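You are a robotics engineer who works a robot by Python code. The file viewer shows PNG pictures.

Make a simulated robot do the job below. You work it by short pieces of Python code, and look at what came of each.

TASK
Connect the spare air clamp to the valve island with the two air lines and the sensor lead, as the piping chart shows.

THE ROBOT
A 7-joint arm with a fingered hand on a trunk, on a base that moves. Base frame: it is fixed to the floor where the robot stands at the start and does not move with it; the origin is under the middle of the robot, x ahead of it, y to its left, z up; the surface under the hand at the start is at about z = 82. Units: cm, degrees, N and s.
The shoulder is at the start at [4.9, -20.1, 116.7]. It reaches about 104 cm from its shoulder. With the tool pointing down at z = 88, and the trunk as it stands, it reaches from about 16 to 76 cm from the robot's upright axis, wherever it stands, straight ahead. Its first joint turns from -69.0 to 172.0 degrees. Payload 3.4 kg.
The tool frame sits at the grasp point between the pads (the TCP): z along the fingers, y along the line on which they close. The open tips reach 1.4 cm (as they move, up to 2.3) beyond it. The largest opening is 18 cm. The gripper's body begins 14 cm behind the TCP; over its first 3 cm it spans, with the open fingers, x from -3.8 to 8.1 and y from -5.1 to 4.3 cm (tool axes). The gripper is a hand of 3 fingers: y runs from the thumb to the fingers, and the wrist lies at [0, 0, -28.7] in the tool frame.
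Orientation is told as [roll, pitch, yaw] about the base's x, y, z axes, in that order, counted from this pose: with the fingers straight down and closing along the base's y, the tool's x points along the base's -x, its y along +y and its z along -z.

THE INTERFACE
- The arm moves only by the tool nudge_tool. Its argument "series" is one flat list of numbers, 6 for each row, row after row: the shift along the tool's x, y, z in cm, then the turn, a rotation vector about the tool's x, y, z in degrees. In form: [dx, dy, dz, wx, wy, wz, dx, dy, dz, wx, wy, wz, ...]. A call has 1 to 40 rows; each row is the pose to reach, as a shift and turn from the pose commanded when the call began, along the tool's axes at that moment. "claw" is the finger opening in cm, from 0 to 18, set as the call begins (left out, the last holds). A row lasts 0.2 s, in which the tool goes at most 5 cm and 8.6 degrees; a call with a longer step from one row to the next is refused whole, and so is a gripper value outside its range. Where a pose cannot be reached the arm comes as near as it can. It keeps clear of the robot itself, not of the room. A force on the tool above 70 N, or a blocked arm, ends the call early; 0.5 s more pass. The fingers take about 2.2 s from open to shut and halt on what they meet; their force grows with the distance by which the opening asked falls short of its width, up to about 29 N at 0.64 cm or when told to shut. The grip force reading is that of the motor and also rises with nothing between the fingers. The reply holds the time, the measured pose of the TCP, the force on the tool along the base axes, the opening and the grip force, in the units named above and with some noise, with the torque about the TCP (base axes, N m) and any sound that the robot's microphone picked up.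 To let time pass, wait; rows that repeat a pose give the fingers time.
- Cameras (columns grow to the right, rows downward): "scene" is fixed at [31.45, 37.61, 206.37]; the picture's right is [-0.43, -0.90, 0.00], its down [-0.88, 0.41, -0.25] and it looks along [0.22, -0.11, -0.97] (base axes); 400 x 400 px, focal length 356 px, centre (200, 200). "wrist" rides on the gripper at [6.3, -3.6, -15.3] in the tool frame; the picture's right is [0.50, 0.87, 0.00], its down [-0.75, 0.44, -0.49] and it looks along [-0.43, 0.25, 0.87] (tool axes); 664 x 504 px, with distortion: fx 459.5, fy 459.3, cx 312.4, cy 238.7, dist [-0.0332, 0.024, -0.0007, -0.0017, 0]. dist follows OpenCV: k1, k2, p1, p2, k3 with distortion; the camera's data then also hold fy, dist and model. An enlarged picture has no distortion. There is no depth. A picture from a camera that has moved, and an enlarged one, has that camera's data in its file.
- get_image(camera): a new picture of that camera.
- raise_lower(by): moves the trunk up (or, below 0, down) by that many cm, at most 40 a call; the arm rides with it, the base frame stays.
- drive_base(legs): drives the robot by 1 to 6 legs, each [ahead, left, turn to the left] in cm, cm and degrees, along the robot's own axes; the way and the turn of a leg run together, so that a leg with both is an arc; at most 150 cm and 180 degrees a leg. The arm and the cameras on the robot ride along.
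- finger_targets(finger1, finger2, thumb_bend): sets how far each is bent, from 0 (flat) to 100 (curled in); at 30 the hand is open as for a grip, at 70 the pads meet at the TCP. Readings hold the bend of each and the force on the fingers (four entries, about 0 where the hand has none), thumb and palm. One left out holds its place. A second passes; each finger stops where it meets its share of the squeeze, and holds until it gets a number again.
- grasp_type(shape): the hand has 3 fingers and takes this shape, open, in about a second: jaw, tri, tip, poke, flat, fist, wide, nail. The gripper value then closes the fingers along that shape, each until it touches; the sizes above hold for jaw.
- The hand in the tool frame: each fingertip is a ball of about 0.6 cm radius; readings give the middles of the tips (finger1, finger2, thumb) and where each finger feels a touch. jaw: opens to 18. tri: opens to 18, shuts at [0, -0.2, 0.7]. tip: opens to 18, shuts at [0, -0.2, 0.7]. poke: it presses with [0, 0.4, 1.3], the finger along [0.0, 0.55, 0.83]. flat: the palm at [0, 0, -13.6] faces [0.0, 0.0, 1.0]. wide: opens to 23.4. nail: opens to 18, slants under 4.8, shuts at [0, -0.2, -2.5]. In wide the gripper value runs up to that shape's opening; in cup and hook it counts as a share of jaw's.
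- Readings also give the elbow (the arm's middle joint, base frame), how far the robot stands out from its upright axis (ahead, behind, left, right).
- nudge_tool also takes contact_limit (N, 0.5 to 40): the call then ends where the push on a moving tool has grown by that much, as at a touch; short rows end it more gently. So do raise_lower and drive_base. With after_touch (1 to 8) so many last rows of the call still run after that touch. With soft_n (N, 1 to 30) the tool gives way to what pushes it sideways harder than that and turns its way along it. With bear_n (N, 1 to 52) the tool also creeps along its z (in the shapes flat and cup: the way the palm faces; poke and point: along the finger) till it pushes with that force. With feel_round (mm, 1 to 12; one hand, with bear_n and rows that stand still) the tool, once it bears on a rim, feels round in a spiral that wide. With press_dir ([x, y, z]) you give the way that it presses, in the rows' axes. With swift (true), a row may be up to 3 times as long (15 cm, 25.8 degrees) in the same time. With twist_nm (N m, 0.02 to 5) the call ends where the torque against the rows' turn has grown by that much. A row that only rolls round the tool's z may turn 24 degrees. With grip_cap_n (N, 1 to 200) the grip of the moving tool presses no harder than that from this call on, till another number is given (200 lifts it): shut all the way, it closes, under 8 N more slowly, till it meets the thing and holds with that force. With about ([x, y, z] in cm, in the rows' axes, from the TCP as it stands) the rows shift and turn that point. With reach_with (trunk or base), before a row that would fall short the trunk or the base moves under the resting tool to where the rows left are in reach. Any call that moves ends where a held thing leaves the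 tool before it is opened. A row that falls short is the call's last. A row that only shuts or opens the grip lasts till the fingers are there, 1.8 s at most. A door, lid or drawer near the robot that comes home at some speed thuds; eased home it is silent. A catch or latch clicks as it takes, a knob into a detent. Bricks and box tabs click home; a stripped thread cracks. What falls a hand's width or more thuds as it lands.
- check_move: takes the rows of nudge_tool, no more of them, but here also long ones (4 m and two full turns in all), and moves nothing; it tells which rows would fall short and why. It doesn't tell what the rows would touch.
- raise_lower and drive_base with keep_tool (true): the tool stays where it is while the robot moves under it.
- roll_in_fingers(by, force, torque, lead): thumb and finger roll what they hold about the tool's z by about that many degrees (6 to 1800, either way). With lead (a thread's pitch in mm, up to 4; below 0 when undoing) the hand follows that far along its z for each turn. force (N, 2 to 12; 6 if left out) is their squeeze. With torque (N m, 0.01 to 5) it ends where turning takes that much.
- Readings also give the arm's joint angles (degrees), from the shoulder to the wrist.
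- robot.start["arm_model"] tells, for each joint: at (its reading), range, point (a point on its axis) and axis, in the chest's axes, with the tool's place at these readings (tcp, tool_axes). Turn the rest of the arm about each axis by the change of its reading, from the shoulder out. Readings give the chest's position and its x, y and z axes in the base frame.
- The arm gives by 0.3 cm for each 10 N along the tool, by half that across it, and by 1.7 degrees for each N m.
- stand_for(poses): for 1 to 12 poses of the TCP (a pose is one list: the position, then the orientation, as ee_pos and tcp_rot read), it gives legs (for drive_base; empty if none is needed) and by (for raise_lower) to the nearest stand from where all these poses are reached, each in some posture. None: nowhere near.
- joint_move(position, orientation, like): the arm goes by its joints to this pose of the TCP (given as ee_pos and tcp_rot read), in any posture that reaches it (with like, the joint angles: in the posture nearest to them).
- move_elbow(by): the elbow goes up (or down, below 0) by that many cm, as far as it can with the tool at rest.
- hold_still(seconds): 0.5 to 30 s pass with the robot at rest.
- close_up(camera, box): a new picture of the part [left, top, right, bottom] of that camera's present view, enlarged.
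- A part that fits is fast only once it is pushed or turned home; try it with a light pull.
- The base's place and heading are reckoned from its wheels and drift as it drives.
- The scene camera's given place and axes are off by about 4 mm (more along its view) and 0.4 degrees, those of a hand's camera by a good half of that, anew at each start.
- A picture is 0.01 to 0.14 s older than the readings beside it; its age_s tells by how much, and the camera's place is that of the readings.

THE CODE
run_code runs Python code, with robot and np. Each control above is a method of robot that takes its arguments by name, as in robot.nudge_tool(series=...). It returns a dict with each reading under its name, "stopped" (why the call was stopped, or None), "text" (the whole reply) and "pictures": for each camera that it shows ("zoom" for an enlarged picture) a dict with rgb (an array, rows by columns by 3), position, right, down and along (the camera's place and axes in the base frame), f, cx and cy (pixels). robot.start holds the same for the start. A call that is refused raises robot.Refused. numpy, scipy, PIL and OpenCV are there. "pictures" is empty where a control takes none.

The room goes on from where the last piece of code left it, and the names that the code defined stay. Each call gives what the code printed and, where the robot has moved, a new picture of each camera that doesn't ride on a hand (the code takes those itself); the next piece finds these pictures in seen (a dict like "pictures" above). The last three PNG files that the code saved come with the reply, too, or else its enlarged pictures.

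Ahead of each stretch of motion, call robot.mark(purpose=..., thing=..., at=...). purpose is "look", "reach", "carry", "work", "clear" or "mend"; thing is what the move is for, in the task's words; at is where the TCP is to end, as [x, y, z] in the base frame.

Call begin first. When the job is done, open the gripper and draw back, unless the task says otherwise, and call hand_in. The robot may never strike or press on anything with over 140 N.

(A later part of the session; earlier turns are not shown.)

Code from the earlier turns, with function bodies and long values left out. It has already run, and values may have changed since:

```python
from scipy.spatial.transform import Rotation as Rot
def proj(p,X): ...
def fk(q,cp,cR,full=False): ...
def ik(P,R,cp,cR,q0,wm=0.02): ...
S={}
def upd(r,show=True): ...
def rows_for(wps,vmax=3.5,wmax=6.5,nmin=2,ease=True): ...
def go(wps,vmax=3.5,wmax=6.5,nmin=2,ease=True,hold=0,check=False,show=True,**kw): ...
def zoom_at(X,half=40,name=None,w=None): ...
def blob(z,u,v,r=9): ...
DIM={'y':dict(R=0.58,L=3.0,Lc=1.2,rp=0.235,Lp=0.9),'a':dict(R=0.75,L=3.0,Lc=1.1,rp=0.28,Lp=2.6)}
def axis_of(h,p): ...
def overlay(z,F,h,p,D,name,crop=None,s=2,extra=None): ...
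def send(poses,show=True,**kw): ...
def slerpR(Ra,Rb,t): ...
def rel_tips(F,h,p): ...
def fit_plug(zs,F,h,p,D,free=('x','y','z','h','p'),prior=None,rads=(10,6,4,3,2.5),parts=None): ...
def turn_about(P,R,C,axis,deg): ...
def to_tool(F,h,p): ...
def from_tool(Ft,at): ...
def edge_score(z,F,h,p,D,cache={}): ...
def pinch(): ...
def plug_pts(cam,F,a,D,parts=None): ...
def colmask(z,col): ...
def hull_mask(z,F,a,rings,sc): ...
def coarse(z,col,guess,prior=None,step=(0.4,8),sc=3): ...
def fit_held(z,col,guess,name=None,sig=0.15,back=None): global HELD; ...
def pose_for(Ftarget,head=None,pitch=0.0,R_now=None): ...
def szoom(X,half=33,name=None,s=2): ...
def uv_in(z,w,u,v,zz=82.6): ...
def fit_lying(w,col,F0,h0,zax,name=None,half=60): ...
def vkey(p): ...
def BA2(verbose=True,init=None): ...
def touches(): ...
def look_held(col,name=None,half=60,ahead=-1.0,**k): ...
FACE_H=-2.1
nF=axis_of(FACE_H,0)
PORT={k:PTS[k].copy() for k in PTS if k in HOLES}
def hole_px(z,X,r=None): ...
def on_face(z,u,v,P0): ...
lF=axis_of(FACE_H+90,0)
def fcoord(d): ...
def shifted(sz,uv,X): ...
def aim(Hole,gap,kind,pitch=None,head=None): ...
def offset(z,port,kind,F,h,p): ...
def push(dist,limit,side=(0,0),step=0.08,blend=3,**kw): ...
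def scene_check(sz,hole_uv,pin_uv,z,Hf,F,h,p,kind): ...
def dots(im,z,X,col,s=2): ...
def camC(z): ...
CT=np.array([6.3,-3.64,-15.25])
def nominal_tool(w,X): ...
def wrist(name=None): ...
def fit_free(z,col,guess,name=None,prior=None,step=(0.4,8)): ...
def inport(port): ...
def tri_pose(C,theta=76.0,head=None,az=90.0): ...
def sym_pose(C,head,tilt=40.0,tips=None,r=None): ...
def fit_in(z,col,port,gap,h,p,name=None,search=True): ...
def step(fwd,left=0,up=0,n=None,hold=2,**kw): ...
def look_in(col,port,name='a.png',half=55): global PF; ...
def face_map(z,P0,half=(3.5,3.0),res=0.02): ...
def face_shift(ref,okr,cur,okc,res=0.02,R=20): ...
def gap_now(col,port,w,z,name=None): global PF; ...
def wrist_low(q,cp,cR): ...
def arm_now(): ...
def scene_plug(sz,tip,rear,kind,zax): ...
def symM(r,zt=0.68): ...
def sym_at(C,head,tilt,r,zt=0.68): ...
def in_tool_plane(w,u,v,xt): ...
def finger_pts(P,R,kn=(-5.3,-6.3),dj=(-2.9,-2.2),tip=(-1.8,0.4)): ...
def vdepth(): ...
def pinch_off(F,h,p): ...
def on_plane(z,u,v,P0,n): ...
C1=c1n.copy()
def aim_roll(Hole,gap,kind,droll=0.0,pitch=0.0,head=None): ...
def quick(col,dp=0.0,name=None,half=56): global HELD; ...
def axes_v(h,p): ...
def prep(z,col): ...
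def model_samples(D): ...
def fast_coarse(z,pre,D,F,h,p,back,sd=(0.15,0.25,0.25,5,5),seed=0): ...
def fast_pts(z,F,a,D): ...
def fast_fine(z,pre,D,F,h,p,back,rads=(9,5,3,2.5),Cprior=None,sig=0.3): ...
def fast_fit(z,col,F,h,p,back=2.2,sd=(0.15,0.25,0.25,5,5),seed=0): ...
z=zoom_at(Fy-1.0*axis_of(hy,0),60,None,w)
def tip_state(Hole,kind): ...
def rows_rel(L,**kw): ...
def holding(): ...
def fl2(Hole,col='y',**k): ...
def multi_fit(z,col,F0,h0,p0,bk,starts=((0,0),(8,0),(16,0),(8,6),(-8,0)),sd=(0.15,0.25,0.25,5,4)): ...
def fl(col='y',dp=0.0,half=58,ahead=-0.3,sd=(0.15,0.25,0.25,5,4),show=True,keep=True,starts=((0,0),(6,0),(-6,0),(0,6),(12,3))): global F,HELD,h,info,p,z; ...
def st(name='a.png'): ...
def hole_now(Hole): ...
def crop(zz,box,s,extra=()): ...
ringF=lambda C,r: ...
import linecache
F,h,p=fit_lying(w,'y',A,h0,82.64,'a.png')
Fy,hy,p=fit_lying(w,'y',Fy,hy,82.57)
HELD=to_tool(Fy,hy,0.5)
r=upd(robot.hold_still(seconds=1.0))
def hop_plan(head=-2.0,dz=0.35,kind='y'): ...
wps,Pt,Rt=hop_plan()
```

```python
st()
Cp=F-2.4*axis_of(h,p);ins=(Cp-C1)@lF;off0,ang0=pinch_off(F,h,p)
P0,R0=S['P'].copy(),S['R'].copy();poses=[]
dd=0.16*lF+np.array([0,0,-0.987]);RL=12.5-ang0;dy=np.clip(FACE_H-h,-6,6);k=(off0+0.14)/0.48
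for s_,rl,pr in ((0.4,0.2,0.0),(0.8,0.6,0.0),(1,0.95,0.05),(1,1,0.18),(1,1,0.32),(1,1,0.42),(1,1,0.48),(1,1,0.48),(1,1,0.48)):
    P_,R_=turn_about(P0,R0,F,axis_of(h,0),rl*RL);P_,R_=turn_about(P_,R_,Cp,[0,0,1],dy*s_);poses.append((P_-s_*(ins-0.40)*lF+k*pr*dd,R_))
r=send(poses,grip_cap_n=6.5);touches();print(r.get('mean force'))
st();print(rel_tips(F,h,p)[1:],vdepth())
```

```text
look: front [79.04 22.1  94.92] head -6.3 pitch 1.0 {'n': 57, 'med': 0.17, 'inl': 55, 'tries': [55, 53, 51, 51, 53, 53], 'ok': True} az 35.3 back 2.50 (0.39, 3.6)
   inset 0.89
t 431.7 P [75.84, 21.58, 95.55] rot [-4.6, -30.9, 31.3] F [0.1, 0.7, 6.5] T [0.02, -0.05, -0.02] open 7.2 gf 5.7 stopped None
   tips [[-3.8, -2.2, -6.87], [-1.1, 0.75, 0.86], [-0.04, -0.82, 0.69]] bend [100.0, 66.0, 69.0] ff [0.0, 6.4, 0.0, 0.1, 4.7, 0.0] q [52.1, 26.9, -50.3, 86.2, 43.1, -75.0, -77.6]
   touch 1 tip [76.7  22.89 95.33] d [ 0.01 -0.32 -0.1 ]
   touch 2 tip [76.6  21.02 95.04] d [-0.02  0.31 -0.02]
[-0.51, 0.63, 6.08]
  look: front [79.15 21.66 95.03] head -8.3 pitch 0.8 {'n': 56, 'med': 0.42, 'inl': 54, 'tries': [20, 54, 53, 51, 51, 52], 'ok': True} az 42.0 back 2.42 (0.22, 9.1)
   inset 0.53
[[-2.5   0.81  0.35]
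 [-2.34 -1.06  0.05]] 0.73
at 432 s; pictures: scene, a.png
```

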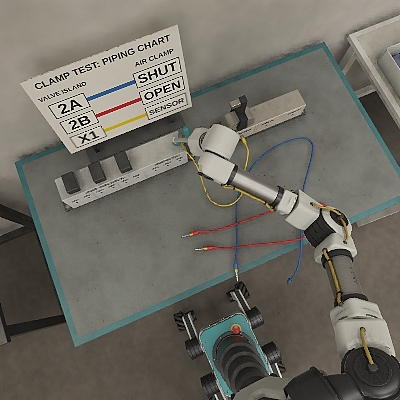

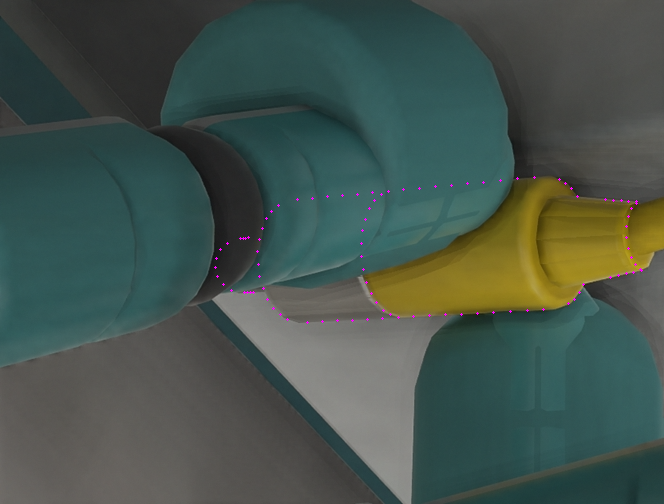

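```python
rows_rel([(0,0.12,0),(0,0.24,0),(0,0.36,0),(0,0.36,0)]);touches()
st();print(rel_tips(F,h,p)[1:].ravel(),vdepth())
r=upd(robot.finger_targets(finger1=100,finger2=71.3,thumb_bend=68.8));touches();print(r.get('mean force'))
st('b.png');print(rel_tips(F,h,p)[1:].ravel(),vdepth())
```

```text
t 432.6 F [-1.5, -1.8, 7.4] None ff 5.4 6.9 tips [[-1.1, 0.75, 0.86], [-0.04, -0.82, 0.69]] None []
   touch 1 tip [76.69 23.01 95.39] d [-0.03 -0.3  -0.17]
   touch 2 tip [76.58 21.14 95.1 ] d [ 0.08  0.45 -0.09]
  look: front [79.06 21.8  94.98] head -8.4 pitch 0.8 {'n': 56, 'med': 0.44, 'inl': 51, 'tries': [51, 50, 49, 51, 50, 48], 'ok': True} az 42.0 back 2.40 (0.17, 8.9)
   inset 0.67
[-2.48  0.85  0.3  -2.32 -1.02  0.01] 0.68
t 433.9 P [75.86, 21.97, 95.37] rot [-4.5, -30.9, 31.1] F [-0.7, -0.2, 4.7] T [0.07, -0.02, -0.01] open 7.2 gf 4.4 stopped None
   tips [[-3.8, -2.2, -6.87], [-1.16, 0.62, 0.78], [0.08, -1.22, 0.77]] bend [100.0, 67.0, 68.0] ff [0.0, 6.3, 0.0, 0.0, 3.1, 0.1] q [52.1, 26.5, -50.5, 85.9, 43.0, -74.8, -77.5]
   touch 1 tip [76.79 23.18 95.26] d [-0.02  0.03 -0.4 ]
   touch 2 tip [76.76 21.02 94.75] d [0.14 0.53 0.13]
[-1.22, -0.25, 4.81]
  look: front [79.28 21.73 95.02] head -6.4 pitch 0.6 {'n': 66, 'med': 0.38, 'inl': 62, 'tries': [38, 60, 61, 62], 'ok': True} az 40.0 back 2.34 (-0.0, 13.3)
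   inset 0.53
[-2.44  1.01  0.23 -2.23 -1.14 -0.27] 0.49
at 434 s; pictures: scene, a.png, b.png
```

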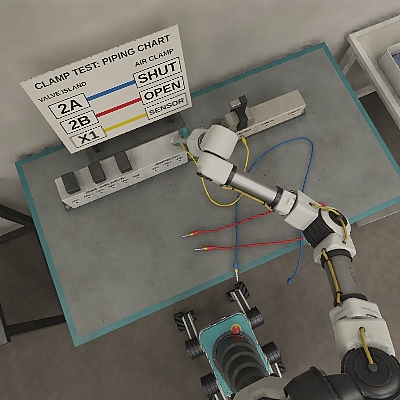

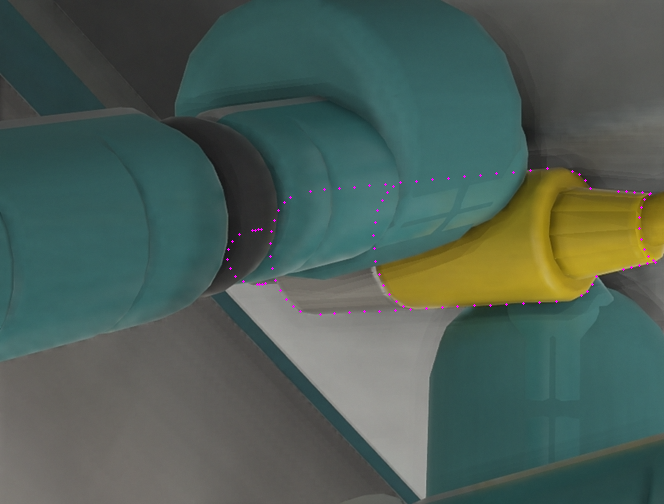

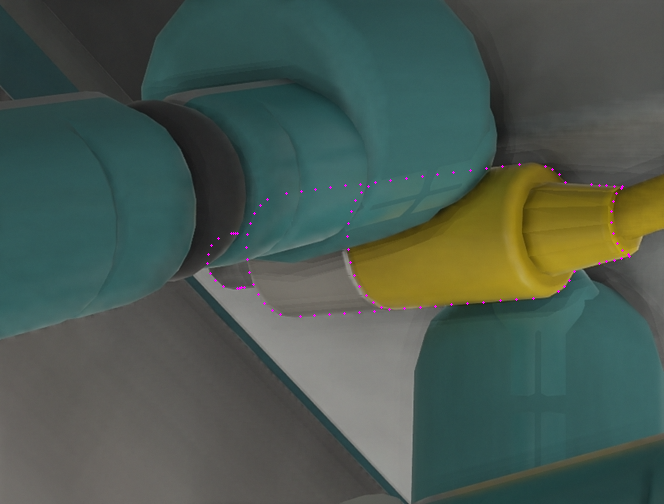

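```python
def brief():
    T=rel_tips(F,h,p)[1:];Mt=S['R'].T@(F-2.35*axis_of(h,p)-S['P'])
    print('    tips',T.ravel(),'axis pt in tool',Mt,'inset %.2f'%((F-2.35*axis_of(h,p)-C1)@lF),'z %.2f'%(F-2.35*axis_of(h,p))[2],'t',S['r']['time_s'])
fl(starts=((0,0),));brief()
rows_rel([(0,0.08,0.1),(0,0.16,0.2),(0,0.24,0.28),(0,0.28,0.3),(0,0.3,0.3),(0,0.3,0.3)],grip_cap_n=12.5);touches()
fl(starts=((0,0),(8,0),(14,0)));brief();z1=(z,F,h,p)
rows_rel([(0,0,0)]*3);touches()
fl(starts=((0,0),(6,0)));brief()
overlay(*z1,DIM['y'],'a.png',s=1);overlay(z,F,h,p,DIM['y'],'b.png',s=1)
```

```text
look: front [79.27 21.73 95.03] head -6.3 pitch 0.5 {'n': 62, 'med': 0.42, 'inl': 56, 'tries': [56, 56], 'ok': True} az 40.0 back 2.32 (-0.02, 13.3)
    tips [-2.43  1.02  0.22 -2.22 -1.13 -0.28] axis pt in tool [-0.57 -0.24  0.75] inset 0.53 z 95.01 t 433.9
  t 435.5 F [-0.4, -1.3, 1.6] None ff 3.7 5.0 tips [[-1.05, 0.73, 0.81], [-0.01, -1.08, 0.68]] None []
   touch 1 tip [76.71 23.46 95.28] d [-0.01 -0.38 -0.24]
   touch 2 tip [76.75 21.39 94.98] d [ 0.16  0.28 -0.1 ]
  look: front [79.15 22.1  95.14] head -6.1 pitch 1.4 {'n': 65, 'med': 0.47, 'inl': 62, 'tries': [60, 62], 'ok': True} az 39.4 back 2.40 (0.01, 8.3)
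    tips [-2.53  1.04  0.16 -2.27 -1.01 -0.14] axis pt in tool [-0.55 -0.22  0.77] inset 0.89 z 95.09 t 435.5
  t 436.2 F [1.1, -1.5, 0.7] [0.05, -1.97, 1.46] ff 3.4 5.1 tips [[-1.05, 0.73, 0.81], [-0.01, -1.08, 0.68]] None []
   touch 1 tip [76.71 23.48 95.28] d [ 0.06 -0.48 -0.25]
   touch 2 tip [76.75 21.41 94.99] d [ 0.2   0.36 -0.17]
  look: front [79.15 22.12 95.15] head -5.8 pitch 1.3 {'n': 62, 'med': 0.41, 'inl': 58, 'tries': [57, 56, 58], 'ok': True} az 39.1 back 2.40 (0.0, 8.3)
    tips [-2.52  1.06  0.16 -2.27 -1.   -0.14] axis pt in tool [-0.54 -0.23  0.76] inset 0.90 z 95.10 t 436.2
at 436 s; pictures: scene, a.png, b.png
```

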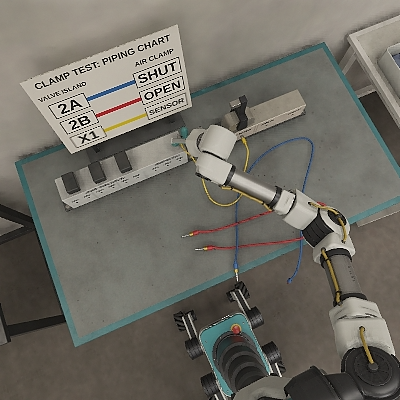

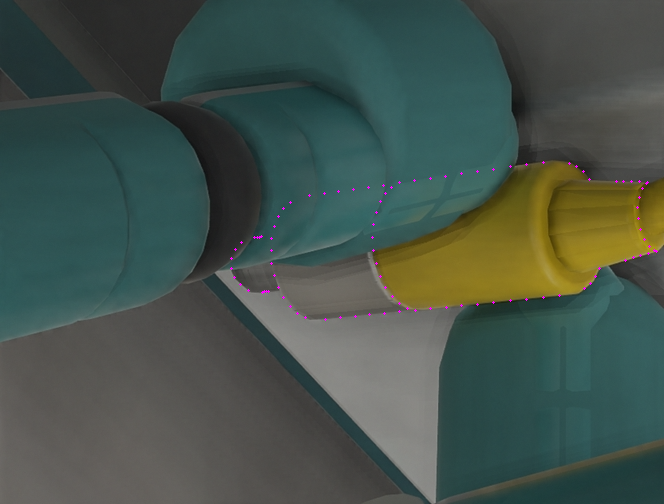

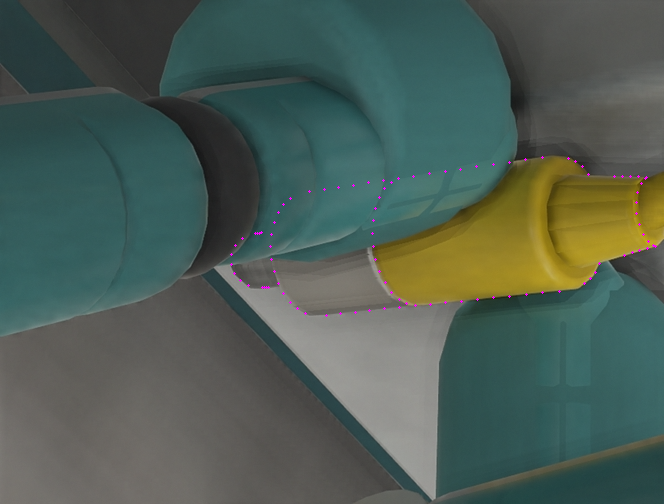

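```python
r=upd(robot.finger_targets(finger1=100,finger2=71.3,thumb_bend=69.6));touches();print(r.get('mean force'))
fl(starts=((0,0),(8,0),(14,0)));brief();z1=(z,F,h,p)
rows_rel([(0,-0.05,0.02)]*3);touches()
fl(starts=((0,0),(6,0)));brief()
overlay(*z1,DIM['y'],'a.png',s=1);overlay(z,F,h,p,DIM['y'],'b.png',s=1)
```

```text
t 437.6 P [75.99, 22.31, 95.59] rot [-4.6, -30.8, 31.1] F [1.2, -2.5, 4.1] T [0.03, -0.02, -0.02] open 7.19 gf 7.6 stopped None
   tips [[-3.8, -2.2, -6.87], [-0.42, 0.7, 0.62], [0.07, -1.22, 0.75]] bend [100.0, 69.0, 68.0] ff [0.0, 8.0, 0.1, 0.0, 7.6, 0.0] q [52.4, 26.1, -50.7, 86.0, 42.8, -75.4, -77.1]
   touch 1 tip [76.26 23.23 95.23] d [ 0.19 -0.05 -0.22]
   touch 2 tip [76.88 21.36 95.  ] d [ 0.03  0.41 -0.16]
[-0.38, -2.13, 3.11]
  look: front [78.84 22.98 95.19] head 18.5 pitch 6.0 {'n': 75, 'med': 0.45, 'inl': 67, 'tries': [12, 27, 66, 67], 'ok': True} az 11.7 back 2.51 (0.08, 6.6)
    tips [-2.5   0.94  0.19 -2.53 -1.03 -0.04] axis pt in tool [-0.3  -0.24  0.82] inset 0.78 z 94.95 t 437.6
  t 438.4 F [0.3, -2.4, 3.4] [0.37, -2.23, 2.87] ff 8.2 7.9 tips [[-0.58, 0.81, 0.59], [0.02, -1.14, 0.81]] None []
   touch 1 tip [76.19 23.23 95.3 ] d [ 0.13 -0.29 -0.32]
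   touch 2 tip [76.79 21.3  94.95] d [ 0.04  0.35 -0.05]
  look: front [78.79 23.03 95.22] head 18.5 pitch 6.0 {'n': 74, 'med': 0.45, 'inl': 63, 'tries': [63, 61, 62], 'ok': True} az 11.6 back 2.41 (0.11, 9.9)
    tips [-2.37  0.98  0.29 -2.46 -1.04 -0.07] axis pt in tool [-0.3  -0.15  0.83] inset 0.82 z 94.97 t 438.4
at 438 s; pictures: scene, a.png, b.png
```

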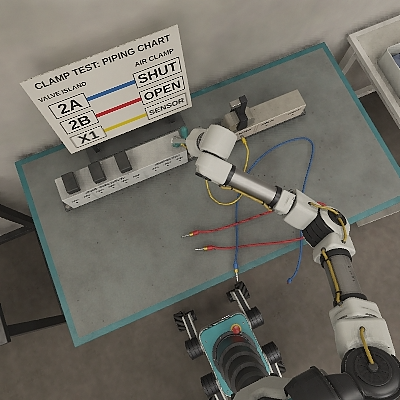

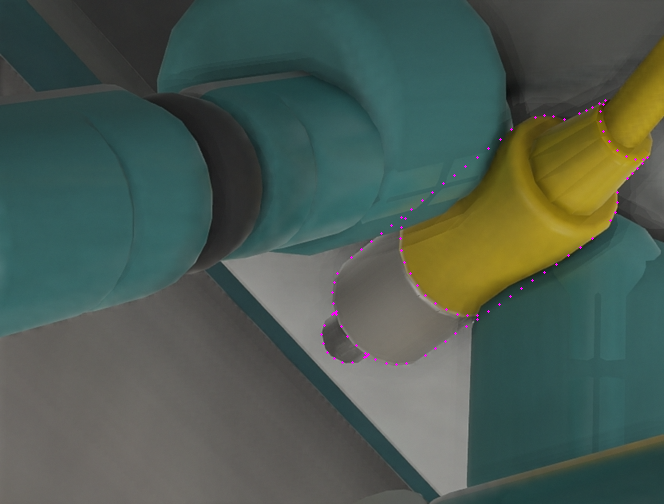

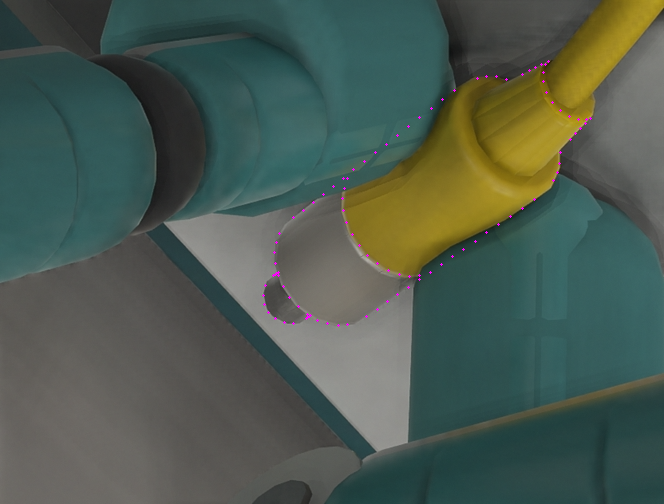

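```python
fl(starts=((0,0),));brief()
Cp=F-2.4*axis_of(h,p);ins=(Cp-C1)@lF;off0,ang0=pinch_off(F,h,p)
P0,R0=S['P'].copy(),S['R'].copy();poses=[]
RL=np.clip(11.5-ang0,0,4);dy=-16.0
for s_,pr in ((0.25,-0.03),(0.55,-0.03),(0.85,0.0),(1,0.08),(1,0.18),(1,0.24),(1,0.24),(1,0.24)):
    P_,R_=turn_about(P0,R0,Cp,axis_of(h,0),s_*RL);P_,R_=turn_about(P_,R_,Cp,[0,0,1],dy*s_);poses.append((P_-s_*(ins-0.42)*lF-np.array([0,0,pr]),R_))
r=send(poses);touches();print(r.get('mean force'))
fl(dp=-3,starts=((0,0),(6,0),(-6,0),(-12,0)));brief();overlay(z,F,h,p,DIM['y'],'a.png',s=1)
```

```text
look: front [78.8  23.04 95.21] head 18.5 pitch 6.0 {'n': 73, 'med': 0.47, 'inl': 65, 'tries': [65, 65], 'ok': True} az 11.6 back 2.43 (0.13, 9.9)
    tips [-2.39  0.98  0.3  -2.47 -1.04 -0.05] axis pt in tool [-0.3  -0.14  0.85] inset 0.83 z 94.96 t 438.4
t 440.1 P [75.84, 22.17, 95.43] rot [-2.6, -31.3, 14.3] F [-0.6, 1.8, 5.5] T [0.08, -0.06, 0.03] open 7.2 gf 7.9 stopped None
   tips [[-3.8, -2.2, -6.87], [-0.51, 1.07, 0.61], [0.03, -0.91, 0.75]] bend [100.0, 69.0, 69.0] ff [0.1, 10.1, 0.0, 0.1, 6.4, 0.0] q [50.7, 23.1, -50.4, 86.7, 33.1, -79.4, -59.5]
   touch 1 tip [76.34 23.37 95.13] d [ 0.12 -0.1  -0.35]
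   touch 2 tip [76.4  21.34 94.81] d [0.04 0.36 0.02]
[-0.62, 0.04, 5.47]
  look: front [78.98 22.36 95.09] head 2.9 pitch 3.6 {'n': 66, 'med': 0.49, 'inl': 58, 'tries': [46, 56, 54, 56, 58], 'ok': True} az 11.4 back 2.51 (0.12, 8.9)
    tips [-2.48  1.05  0.28 -2.54 -0.99 -0.04] axis pt in tool [-0.32  0.03  0.86] inset 0.78 z 94.94 t 440.1
at 440 s; pictures: scene, a.png
```

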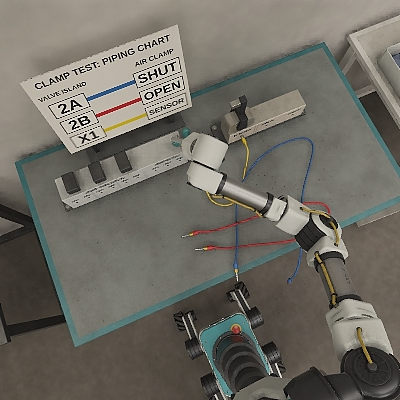

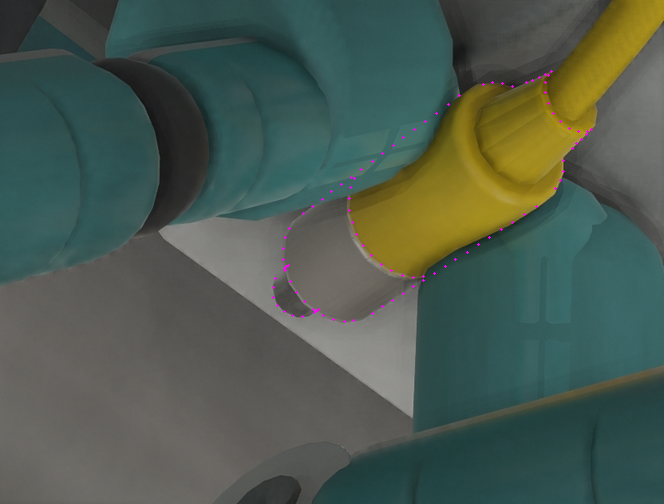

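```python
fl(starts=((0,0),));brief()
Cp=F-2.45*axis_of(h,p);ins=(Cp-C1)@lF
P0,R0=S['P'].copy(),S['R'].copy();poses=[]
for s_,rl,pr in ((0.0,1.5,-0.2),(0.3,3.5,-0.3),(0.7,5.5,-0.28),(1,6,-0.15),(1,6,0.0),(1,6,0.1),(1,6,0.14),(1,6,0.14),(1,6,0.14),(1,6,0.14)):
    P_,R_=turn_about(P0,R0,Cp,axis_of(h,0),rl);P_,R_=turn_about(P_,R_,Cp,[0,0,1],-2.0*s_);poses.append((P_-s_*0.2*lF-np.array([0,0,pr]),R_))
r=send(poses);touches();print(r.get('mean force'))
fl(starts=((0,0),(6,0),(-6,0),(-12,0)));brief();overlay(z,F,h,p,DIM['y'],'a.png',s=1)
```

```text
look: front [78.99 22.37 95.08] head 2.9 pitch 3.7 {'n': 64, 'med': 0.49, 'inl': 57, 'tries': [57, 53], 'ok': True} az 11.5 back 2.52 (0.13, 8.9)
    tips [-2.49  1.04  0.29 -2.55 -0.99 -0.03] axis pt in tool [-0.32  0.03  0.87] inset 0.79 z 94.93 t 440.1
t 442.2 P [75.87, 21.97, 95.42] rot [4.1, -32.4, 8.6] F [-0.5, 0.9, 4.1] T [0.04, -0.03, 0.0] open 7.21 gf 7.4 stopped None
   tips [[-3.8, -2.2, -6.87], [-0.54, 1.01, 0.66], [-0.05, -0.95, 0.77]] bend [100.0, 69.0, 69.0] ff [0.0, 7.7, 0.1, 0.0, 6.1, 0.1] q [48.7, 24.2, -47.1, 87.5, 35.6, -76.8, -58.0]
   touch 1 tip [76.47 23.13 95.21] d [-0.05 -0.24 -0.14]
   touch 2 tip [76.49 21.16 94.74] d [-0.05  0.48  0.16]
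[-0.68, 0.28, 4.73]
  look: front [78.95 21.94 94.96] head -1.3 pitch 1.1 {'n': 64, 'med': 0.45, 'inl': 57, 'tries': [41, 55, 55, 57, 56], 'ok': True} az 14.1 back 2.43 (0.02, 13.7)
    tips [-2.46  0.93  0.25 -2.41 -1.04 -0.23] axis pt in tool [-0.37  0.06  0.77] inset 0.53 z 94.91 t 442.2
at 442 s; pictures: scene, a.png
```

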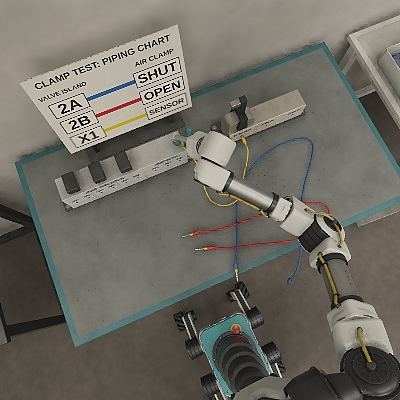

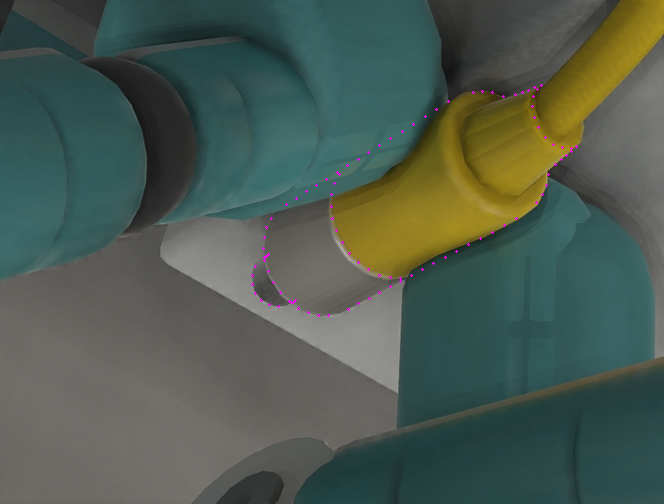

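```python
fl(starts=((0,0),));brief()
rows_rel([(0,-0.05,0.03)]*2,grip_cap_n=14)
r=upd(robot.finger_targets(finger1=100,finger2=71.4,thumb_bend=70.4));touches();print(r.get('mean force'))
fl(starts=((0,0),(6,0),(-6,0),(12,0)));brief();overlay(z,F,h,p,DIM['y'],'a.png',s=1)
```

```text
look: front [78.93 21.93 94.97] head -1.3 pitch 1.1 {'n': 67, 'med': 0.48, 'inl': 57, 'tries': [57, 57], 'ok': True} az 14.0 back 2.41 (0.0, 13.7)
    tips [-2.44  0.94  0.23 -2.39 -1.03 -0.25] axis pt in tool [-0.36  0.06  0.75] inset 0.52 z 94.92 t 442.2
  t 443.0 F [-0.4, -0.1, 3.3] None ff 7.4 4.8 tips [[-0.6, 0.89, 0.68], [0.02, -1.05, 0.83]] None []
t 443.9 P [75.85, 21.94, 95.41] rot [4.1, -32.4, 8.6] F [-0.9, -0.5, 3.9] T [0.04, -0.03, 0.05] open 7.3 gf 10.7 stopped None
   tips [[-3.8, -2.2, -6.87], [-0.68, 0.73, 0.73], [-0.02, -0.95, 0.81]] bend [100.0, 68.0, 70.0] ff [0.0, 11.9, 0.0, 0.1, 9.2, 0.0] q [48.7, 24.2, -47.1, 87.5, 35.6, -76.8, -58.0]
   touch 1 tip [76.66 22.85 95.2 ] d [-0.05  0.04 -0.3 ]
   touch 2 tip [76.46 21.13 94.68] d [-0.04  0.29  0.09]
[-1.06, 0.5, 3.83]
  look: front [79.01 21.64 94.97] head -5.4 pitch 0.9 {'n': 69, 'med': 0.46, 'inl': 60, 'tries': [20, 58, 59, 60, 35], 'ok': True} az 18.7 back 2.40 (-0.03, 16.9)
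    tips [-2.38  0.79  0.21 -2.42 -0.94 -0.32] axis pt in tool [-0.44 -0.05  0.76] inset 0.40 z 94.93 t 443.9
at 444 s; pictures: scene, a.png
```

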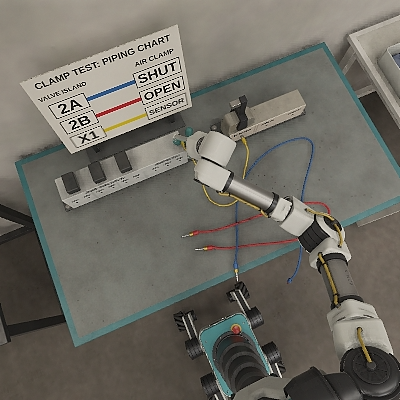

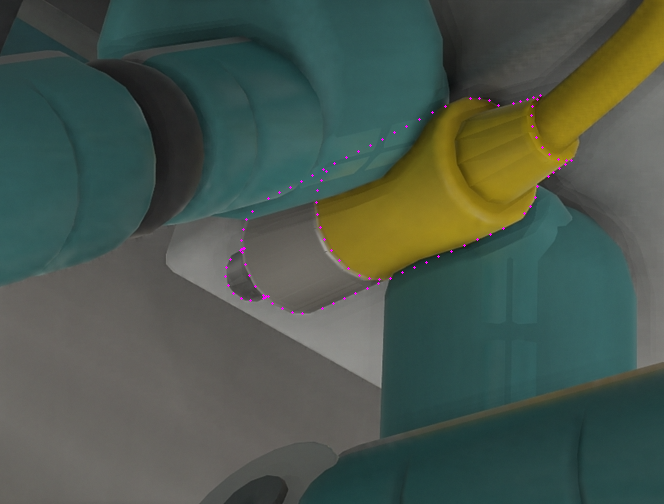

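```python
LOG=[];Hole=np.array([73.95,33.55,87.77])
fl(starts=((0,0),));brief()
Pt,Rt=aim_roll(Hole,0.7,'y',droll=-7,pitch=-2.0,head=-3.0);Pt=Pt+[0,0,0.15]
P0,R0=S['P'].copy(),S['R'].copy()
wps=[(P0+[-0.6,0.0,1.15],R0),(np.array([69.3,24.0,96.2]),slerpR(R0,Rt,0.3)),(Pt+[-0.9,-2.0,1.6],Rt),(Pt,Rt)]
robot.mark(purpose='carry',thing='sensor lead plug to X1',at=[float(x) for x in Pt])
go(wps,vmax=3.6,wmax=6)
ok,d=fl2(Hole,dp=2.0,starts=((6,0),(12,0),(0,0),(-6,2),(6,5),(-12,2)))
if ok and holding() and (np.hypot(*d[1:])>0.3 or abs(h-FACE_H)>4.5):
    Pt,Rt=aim(Hole,0.35,'y',pitch=min(p,1.0),head=FACE_H)
    send([(S['P']+(Pt-S['P'])*t,slerpR(S['R'],Rt,t)) for t in ((0.5,1.0) if abs(h-FACE_H)<14 else (0.33,0.66,1.0))],show=False);ok,d=fl2(Hole,dp=0.5)
for attempt in range(2):
    if not(ok and holding()): break
    robot.mark(purpose='work',thing='sensor lead plug into X1',at=[float(x) for x in S['P']+1.8*nF])
    g,a_,b_=d;b_-=0.02
    rows_rel([(g-0.25,a_,b_),(g+0.05,a_,b_),(g+0.35,a_,b_),(g+0.6,a_,b_+0.04)])
    ok,d=fl2(Hole)
    if ok and holding() and d[0]<-0.07 and np.hypot(*d[1:])<0.25:
        up=0.12+0.035*np.clip(p,-3,6);lf=0.045*np.clip(h-FACE_H,-8,8)
        rows_rel([(0.17*i,lf*min(1,i/3),up*min(1,i/5)) for i in range(1,8)],contact_limit=6.0)
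        ok,d=fl2(Hole,sd=(0.3,0.25,0.25,6,6))
        if ok and holding() and d[0]<-0.28 and d[0]>-0.75 and abs(pinch_off(F,h,p)[0])<0.25:
            rows_rel([(0.14*i,0,0.015*i) for i in range(1,7)],contact_limit=3.5)
            ok,d=fl2(Hole,sd=(0.3,0.25,0.25,6,6))
        if holding(): rows_rel([(-0.4,0,-0.05),(-0.7,0,-0.1)],grip_cap_n=9);ok,d=fl2(Hole)
        break
    if ok and holding() and attempt==0: rows_rel([(-0.85,0,-0.04)]);ok,d=fl2(Hole)
for i,(zz,F_,h_,p_) in enumerate(LOG[-3:]): overlay(zz,F_,h_,p_,DIM['y'],'abc'[i]+'.png',s=1)
```

```text
look: front [78.99 21.63 94.98] head -5.4 pitch 0.9 {'n': 66, 'med': 0.45, 'inl': 58, 'tries': [58, 58], 'ok': True} az 18.7 back 2.39 (-0.04, 16.9)
    tips [-2.37  0.79  0.2  -2.41 -0.93 -0.33] axis pt in tool [-0.43 -0.05  0.75] inset 0.39 z 94.94 t 443.9
t 446.2 P [69.06, 33.53, 88.3] rot [-2.6, -27.2, 14.5] F [0.0, -0.9, 0.0] T [0.0, -0.04, 0.01] open 7.22 gf 9.5 stopped None
   tips [[-3.8, -2.2, -6.87], [-0.82, 0.84, 0.64], [-0.01, -0.99, 0.85]] bend [100.0, 68.0, 69.0] ff [0.1, 8.7, 0.1, 0.0, 8.8, 0.1] q [45.6, 14.7, -58.1, 87.9, 25.4, -82.5, -49.0]
  look: front [72.15 33.14 87.62] head -9.2 pitch -3.2 {'n': 67, 'med': 0.43, 'inl': 62, 'tries': [19, 54, 37, 62], 'ok': True} az 25.7 back 2.36 (-0.11, 13.6)
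  gap/left/up [0.89 0.55 0.18]
  look: front [72.79 33.59 87.89] head -2.3 pitch -2.9 {'n': 67, 'med': 0.41, 'inl': 62, 'tries': [62], 'ok': True} az 25.8 back 2.36 (-0.11, 13.7)
  gap/left/up [ 0.26  0.01 -0.09]
  t 448.2 F [-6.6, -0.7, -0.4] None ff 9.5 10.8 tips [[-0.82, 0.84, 0.64], [0.0, -0.86, 0.81]] None []
  look: front [73.23 33.61 87.95] head -4.8 pitch -0.8 {'n': 70, 'med': 0.39, 'inl': 65, 'tries': [54, 62, 54, 65], 'ok': True} az 28.1 back 2.22 (-0.15, 13.9)
  gap/left/up [-0.18 -0.01 -0.17]
  t 449.9 F [-1.6, -0.2, -0.2] None ff 9.0 9.0 tips [[-0.66, 0.93, 0.75], [0.04, -0.89, 0.73]] stopped in row 6: the force on the tool changed by as much as was asked; the commanded pose now lies on the row's line, as far along as the tool got []
  look: front [73.54 33.57 87.92] head -5.2 pitch -2.0 {'n': 58, 'med': 0.07, 'inl': 53, 'tries': [29, 53, 52, 53, 53, 37], 'ok': True} az 28.7 back 2.00 (-0.25, 6.4)
  gap/left/up [-0.49  0.03 -0.13]
  t 450.7 F [3.9, 0.3, -1.7] None ff 4.6 4.2 tips [[-1.03, 0.78, 0.89], [-0.04, -0.95, 0.89]] None []
  look: front [73.4  33.52 87.92] head -2.9 pitch -3.5 {'n': 69, 'med': 0.47, 'inl': 61, 'tries': [16, 60, 61, 60, 60, 57], 'ok': True} az 26.5 back 2.23 (-0.28, 11.3)
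  gap/left/up [-0.35  0.05 -0.11]
at 451 s; pictures: scene, a.png, b.png, c.png
```

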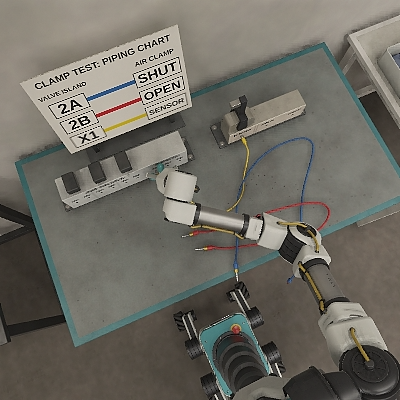

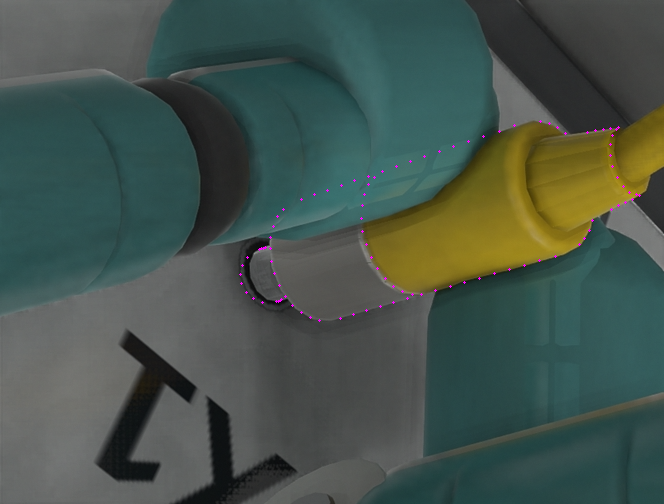

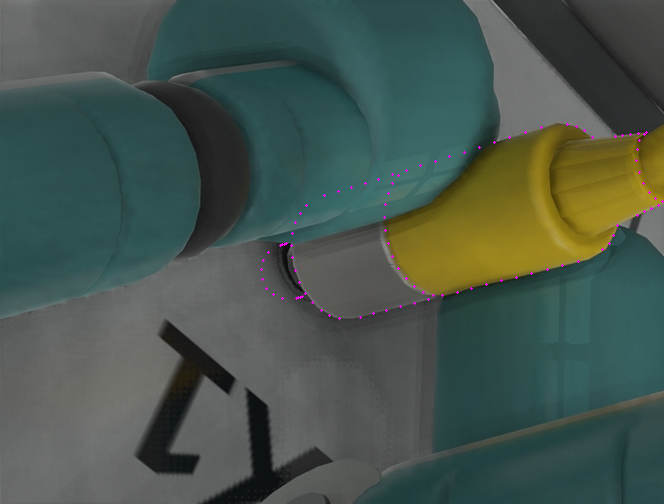

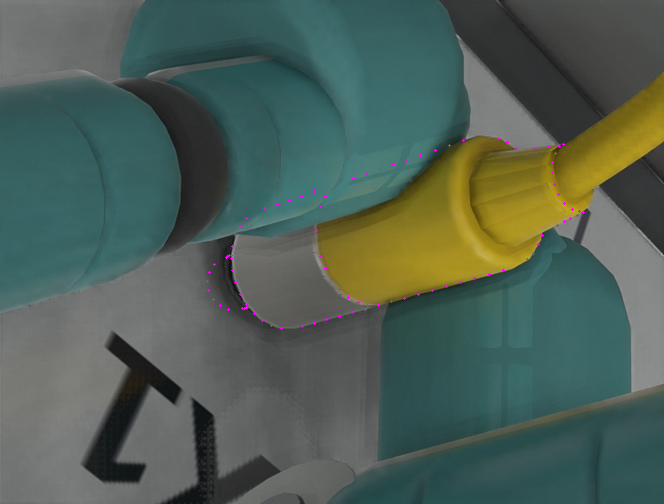

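```python
robot.mark(purpose='clear',thing='sensor lead plug in X1',at=[float(x) for x in S['P']+0.4*nF])
rows_rel([(0.25,0,0.0),(0.42,0,0.0)],grip_cap_n=5)
r=upd(robot.finger_targets(finger1=100,finger2=62,thumb_bend=62))
w=wrist('a.png');z=zoom_at(Hole-1.5*nF,55,None,w)
PORT['X1']=np.array([73.95,33.56,87.85])
F,h,p=fit_in(z,'y','X1',0.35,FACE_H-1,-1,'b.png');PF=(F,h,p)
sz=szoom(PORT['X1']+[-1,0,0],14,'c.png')
```

```text
t 451.5 F [-1.8, 1.0, -0.4] None ff 4.6 4.5 tips [[-0.89, 0.65, 0.92], [-0.01, -0.94, 0.75]] None []
t 452.9 P [70.53, 33.56, 88.36] rot [-2.5, -27.2, 21.6] F [0.5, 0.5, -0.3] T [0.0, 0.01, 0.0] open 7.02 gf 0.0 stopped None
   tips [[-3.8, -2.2, -6.87], [-1.89, 1.14, 0.66], [-0.04, -1.96, 0.73]] bend [100.0, 63.0, 64.0] ff [0.0, 0.0, 0.0, 0.0, 0.0, 0.1] q [47.4, 15.8, -58.2, 85.7, 30.2, -78.7, -57.1]
in port: gap 0.50 yaw 1.2 pitch -3.2 [-0.5  -0.02  0.02] 107 0.27 tips [-1.46  1.66  0.48 -1.79 -1.84 -0.32]
at 453 s; pictures: scene, a.png, b.png, c.png
```

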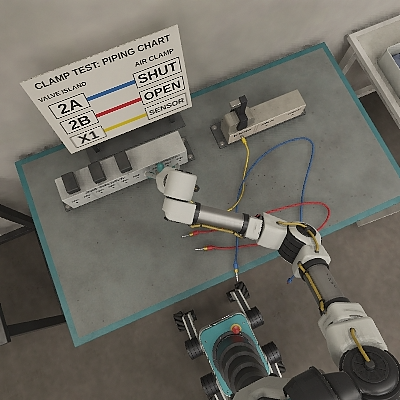

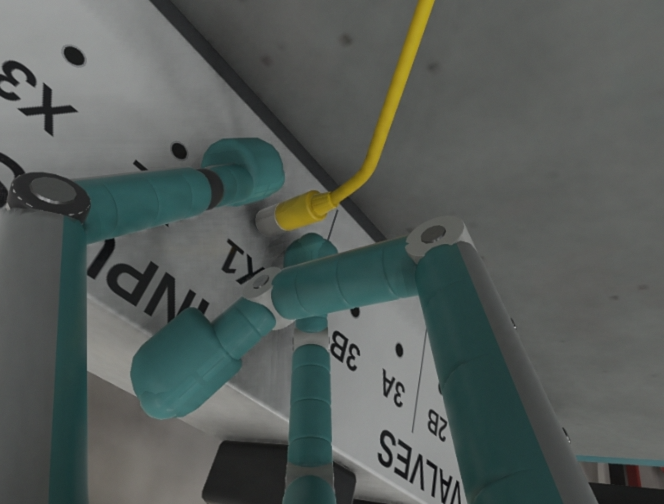

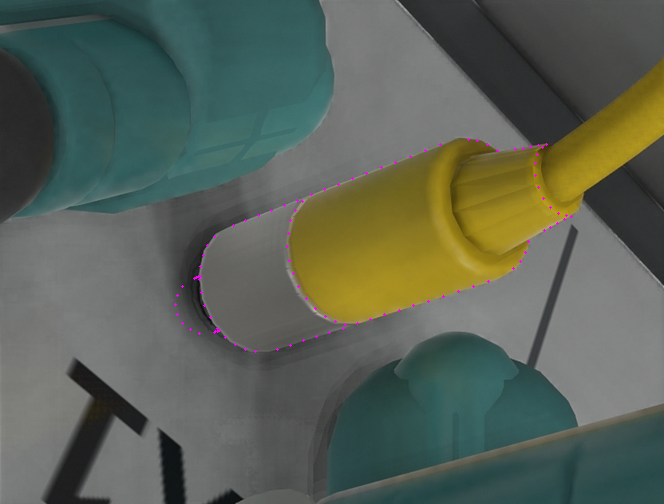

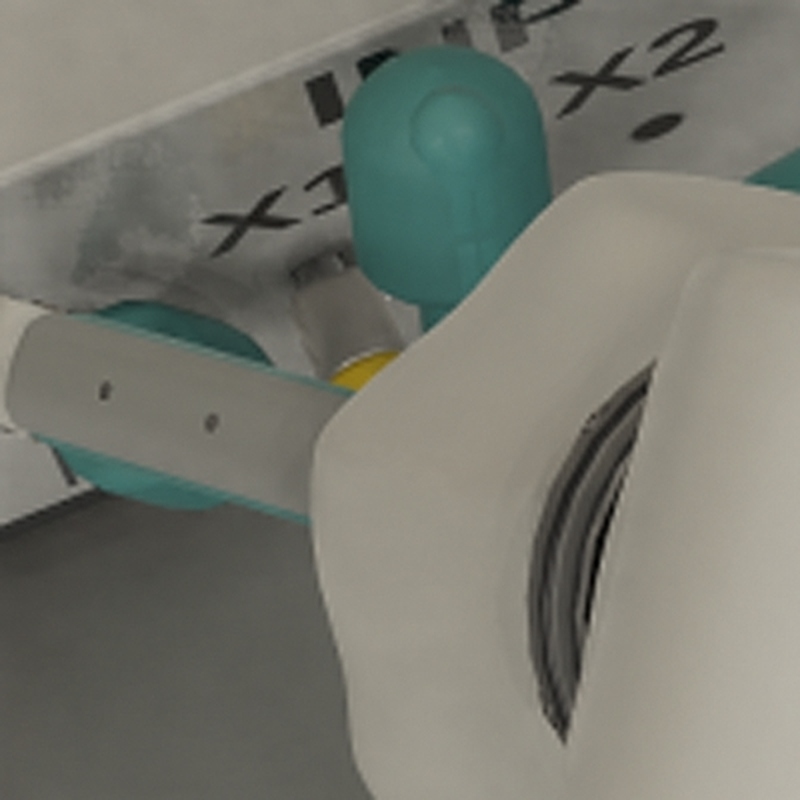

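```python
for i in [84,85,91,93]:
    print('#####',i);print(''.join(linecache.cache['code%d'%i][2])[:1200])
F,h,p=PF;C=F-3.7*axis_of(h,p)
q0,cp,cR=arm_now()
for th,az in ((75,90),(75,70),(72,70),(72,90),(75,110)):
    Pt,Rt=tri_pose(C,th,az=az);q=q0.copy();P2=S['P']+[-2.5,0,3.5]
    for t in np.linspace(0,1,9)[1:]:
        q,e=ik(P2+(Pt-P2)*t,slerpR(S['R'],Rt,t),cp,cR,q,wm=0.005)
    pts=fk(q,cp,cR,True)[2];print(th,az,q.round(0),round(e,2),'elbow',pts[3].round(0),wrist_low(q,cp,cR),'cam',(Pt+Rt@CT).round(1))
print([j['range'] for j in robot.start['arm_model']['joints']] if 'joints' in robot.start['arm_model'] else robot.start['arm_model'].keys())
```

```text
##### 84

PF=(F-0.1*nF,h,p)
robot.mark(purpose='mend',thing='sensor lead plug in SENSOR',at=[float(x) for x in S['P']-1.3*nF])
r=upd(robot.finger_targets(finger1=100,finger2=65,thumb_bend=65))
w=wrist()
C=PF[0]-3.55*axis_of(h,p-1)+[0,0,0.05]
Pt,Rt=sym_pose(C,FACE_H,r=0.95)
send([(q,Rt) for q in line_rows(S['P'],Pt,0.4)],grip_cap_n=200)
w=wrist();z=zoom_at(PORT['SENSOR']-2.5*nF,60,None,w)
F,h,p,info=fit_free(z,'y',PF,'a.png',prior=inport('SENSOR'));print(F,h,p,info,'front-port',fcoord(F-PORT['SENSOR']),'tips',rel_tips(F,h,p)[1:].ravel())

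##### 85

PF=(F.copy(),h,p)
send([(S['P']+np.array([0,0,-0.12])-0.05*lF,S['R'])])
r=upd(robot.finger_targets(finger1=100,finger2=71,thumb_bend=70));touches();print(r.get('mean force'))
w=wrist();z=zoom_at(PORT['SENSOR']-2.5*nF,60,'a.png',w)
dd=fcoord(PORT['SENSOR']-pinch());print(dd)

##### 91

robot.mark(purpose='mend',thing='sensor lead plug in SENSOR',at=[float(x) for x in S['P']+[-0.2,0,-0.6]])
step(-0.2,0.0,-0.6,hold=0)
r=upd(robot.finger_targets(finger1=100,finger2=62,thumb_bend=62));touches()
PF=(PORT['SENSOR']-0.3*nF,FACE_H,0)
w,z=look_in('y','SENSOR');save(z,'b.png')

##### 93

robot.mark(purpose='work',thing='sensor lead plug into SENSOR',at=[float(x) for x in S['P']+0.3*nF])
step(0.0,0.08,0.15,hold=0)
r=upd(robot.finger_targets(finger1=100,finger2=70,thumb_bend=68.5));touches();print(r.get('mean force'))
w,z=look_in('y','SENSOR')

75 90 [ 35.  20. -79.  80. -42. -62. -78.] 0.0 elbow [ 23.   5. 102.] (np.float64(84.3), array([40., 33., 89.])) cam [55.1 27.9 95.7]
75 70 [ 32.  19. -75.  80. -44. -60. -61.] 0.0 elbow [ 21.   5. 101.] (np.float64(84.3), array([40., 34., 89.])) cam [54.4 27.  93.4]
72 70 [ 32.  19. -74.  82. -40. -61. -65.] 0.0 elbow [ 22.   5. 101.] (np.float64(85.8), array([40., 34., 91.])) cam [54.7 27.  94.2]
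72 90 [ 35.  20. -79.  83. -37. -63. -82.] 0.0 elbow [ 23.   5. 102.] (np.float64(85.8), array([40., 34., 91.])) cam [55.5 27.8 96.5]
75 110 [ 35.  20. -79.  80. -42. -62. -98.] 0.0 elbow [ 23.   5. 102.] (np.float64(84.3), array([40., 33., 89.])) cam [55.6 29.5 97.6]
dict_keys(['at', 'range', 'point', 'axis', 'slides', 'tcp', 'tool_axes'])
at 453 s; pictures: none, as the robot has not moved
```

```python
print(robot.start['arm_model']['range'])
F,h,p=PF;C=F-3.72*axis_of(h,p)
Pt,Rt=tri_pose(C,74.0,az=113.0)
ug=np.cos(np.radians(23))*np.array([0,0,1.])+np.sin(np.radians(23))*lF
robot.mark(purpose='reach',thing='sensor lead plug in X1',at=[float(x) for x in Pt])
go([(S['P']+[-0.3,0.1,1.6],S['R']),(S['P']+[-1.6,0.6,3.8],slerpR(S['R'],Rt,0.08))],vmax=1.6,wmax=6,grip_cap_n=13)
Pa=Pt+3.2*ug-0.9*nF
wps=[(0.5*(S['P']+Pa)+[-1.0,0,1.2],slerpR(S['R'],Rt,0.5)),(Pa,Rt)]
r=go(wps,vmax=1.6,wmax=7,check=True)
if 'every row' in r['text']:
    go(wps,vmax=1.6,wmax=7,claw=3.6)
    w=wrist('a.png');print(wrist_low(*arm_now()),rel_tips(*PF))
```

```text
[[-66.0, 170.0], [-23.0, 147.0], [-147.0, 147.0], [2.0, 144.0], [-164.0, 164.0], [-115.0, 115.0], [-172.0, 172.0]]
t 454.6 P [68.91, 34.04, 92.12] rot [-10.8, -27.5, 29.9] F [0.2, 0.5, -0.6] T [-0.03, 0.02, 0.03] open 7.08 gf 0.1 stopped None
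   tips [[-3.8, -2.2, -6.87], [-2.04, 1.16, 0.7], [0.0, -2.37, 0.65]] bend [100.0, 62.0, 62.0] ff [0.1, 0.0, 0.1, 0.1, 0.0, 0.0] q [49.1, 16.7, -61.4, 92.9, 26.8, -85.0, -58.0]
16 every row is in reach
fingertips at the last pose, as now bent (base frame): [[61.9, 39.7, 93.7], [68.4, 36.5, 89.3], [69.6, 35.9, 93.2]]
t 458.2 P [68.17, 34.97, 91.32] rot [-72.7, 21.7, 94.3] F [-0.2, 0.1, -0.6] T [-0.01, -0.02, 0.0] open 3.57 gf 0.0 stopped None
   tips [[2.06, 1.23, 0.68], [-2.04, 1.16, 0.7], [0.0, -2.37, 0.65]] bend [62.0, 62.0, 62.0] ff [0.0, 0.0, 0.1, 0.0, 0.0, 0.0] q [57.1, 21.6, -108.1, 89.3, -23.1, -77.2, -87.8]
(np.float64(88.1), array([39., 34., 94.])) [[-4.86 -1.01  2.57]
 [-5.08  2.81  1.09]
 [-4.25  2.26  5.04]]
at 458 s; pictures: scene, a.png
```

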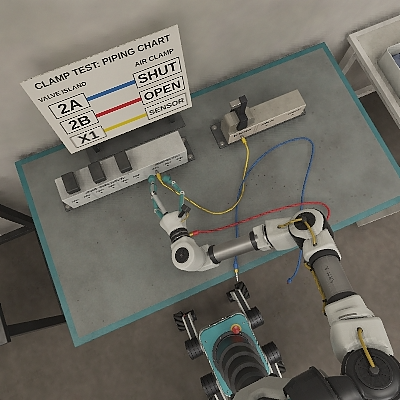

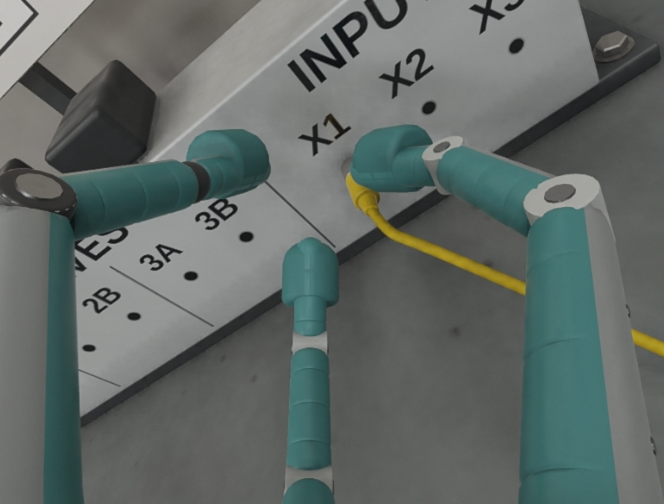

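```python
go([(Pt+0.9*ug-0.5*nF,Rt),(Pt,Rt)],vmax=0.9,wmax=5,claw=2.4)
w=wrist('a.png');z=zoom_at(PORT['X1']-2.5*nF,60,None,w)
F,h,p=fit_in(z,'y','X1',0.5,FACE_H+1,-3,'b.png')
print(rel_tips(F,h,p),rel_tips(F,h,p).mean(0),wrist_low(*arm_now()))
print('hole',on_face(w,*blob(w,*proj(w,PORT['X2'])[0],10),PORT['X2']),PORT['X2'])
```

```text
t 459.8 P [69.12, 33.58, 88.24] rot [-72.3, 22.1, 95.0] F [0.0, 0.4, -0.5] T [-0.02, 0.03, -0.01] open 2.4 gf 0.1 stopped None
   tips [[1.51, 0.84, 0.69], [-1.58, 0.92, 0.7], [0.02, -1.8, 0.73]] bend [65.0, 65.0, 65.0] ff [0.1, 0.0, 0.1, 0.0, 0.0, 0.0] q [56.3, 21.8, -109.9, 84.7, -24.7, -73.5, -84.5]
in port: gap 0.62 yaw 1.0 pitch -3.5 [-0.62  0.01  0.18] 98 0.25 tips [-3.93  1.05 -1.62 -3.21  0.63  1.43]
[[-3.7  -1.76 -0.36]
 [-3.93  1.05 -1.62]
 [-3.21  0.63  1.43]] [-3.61 -0.03 -0.18] (np.float64(85.3), array([40., 32., 91.]))
hole [73.79 29.16 87.87] [73.79 29.08 87.85]
at 460 s; pictures: scene, a.png, b.png
```

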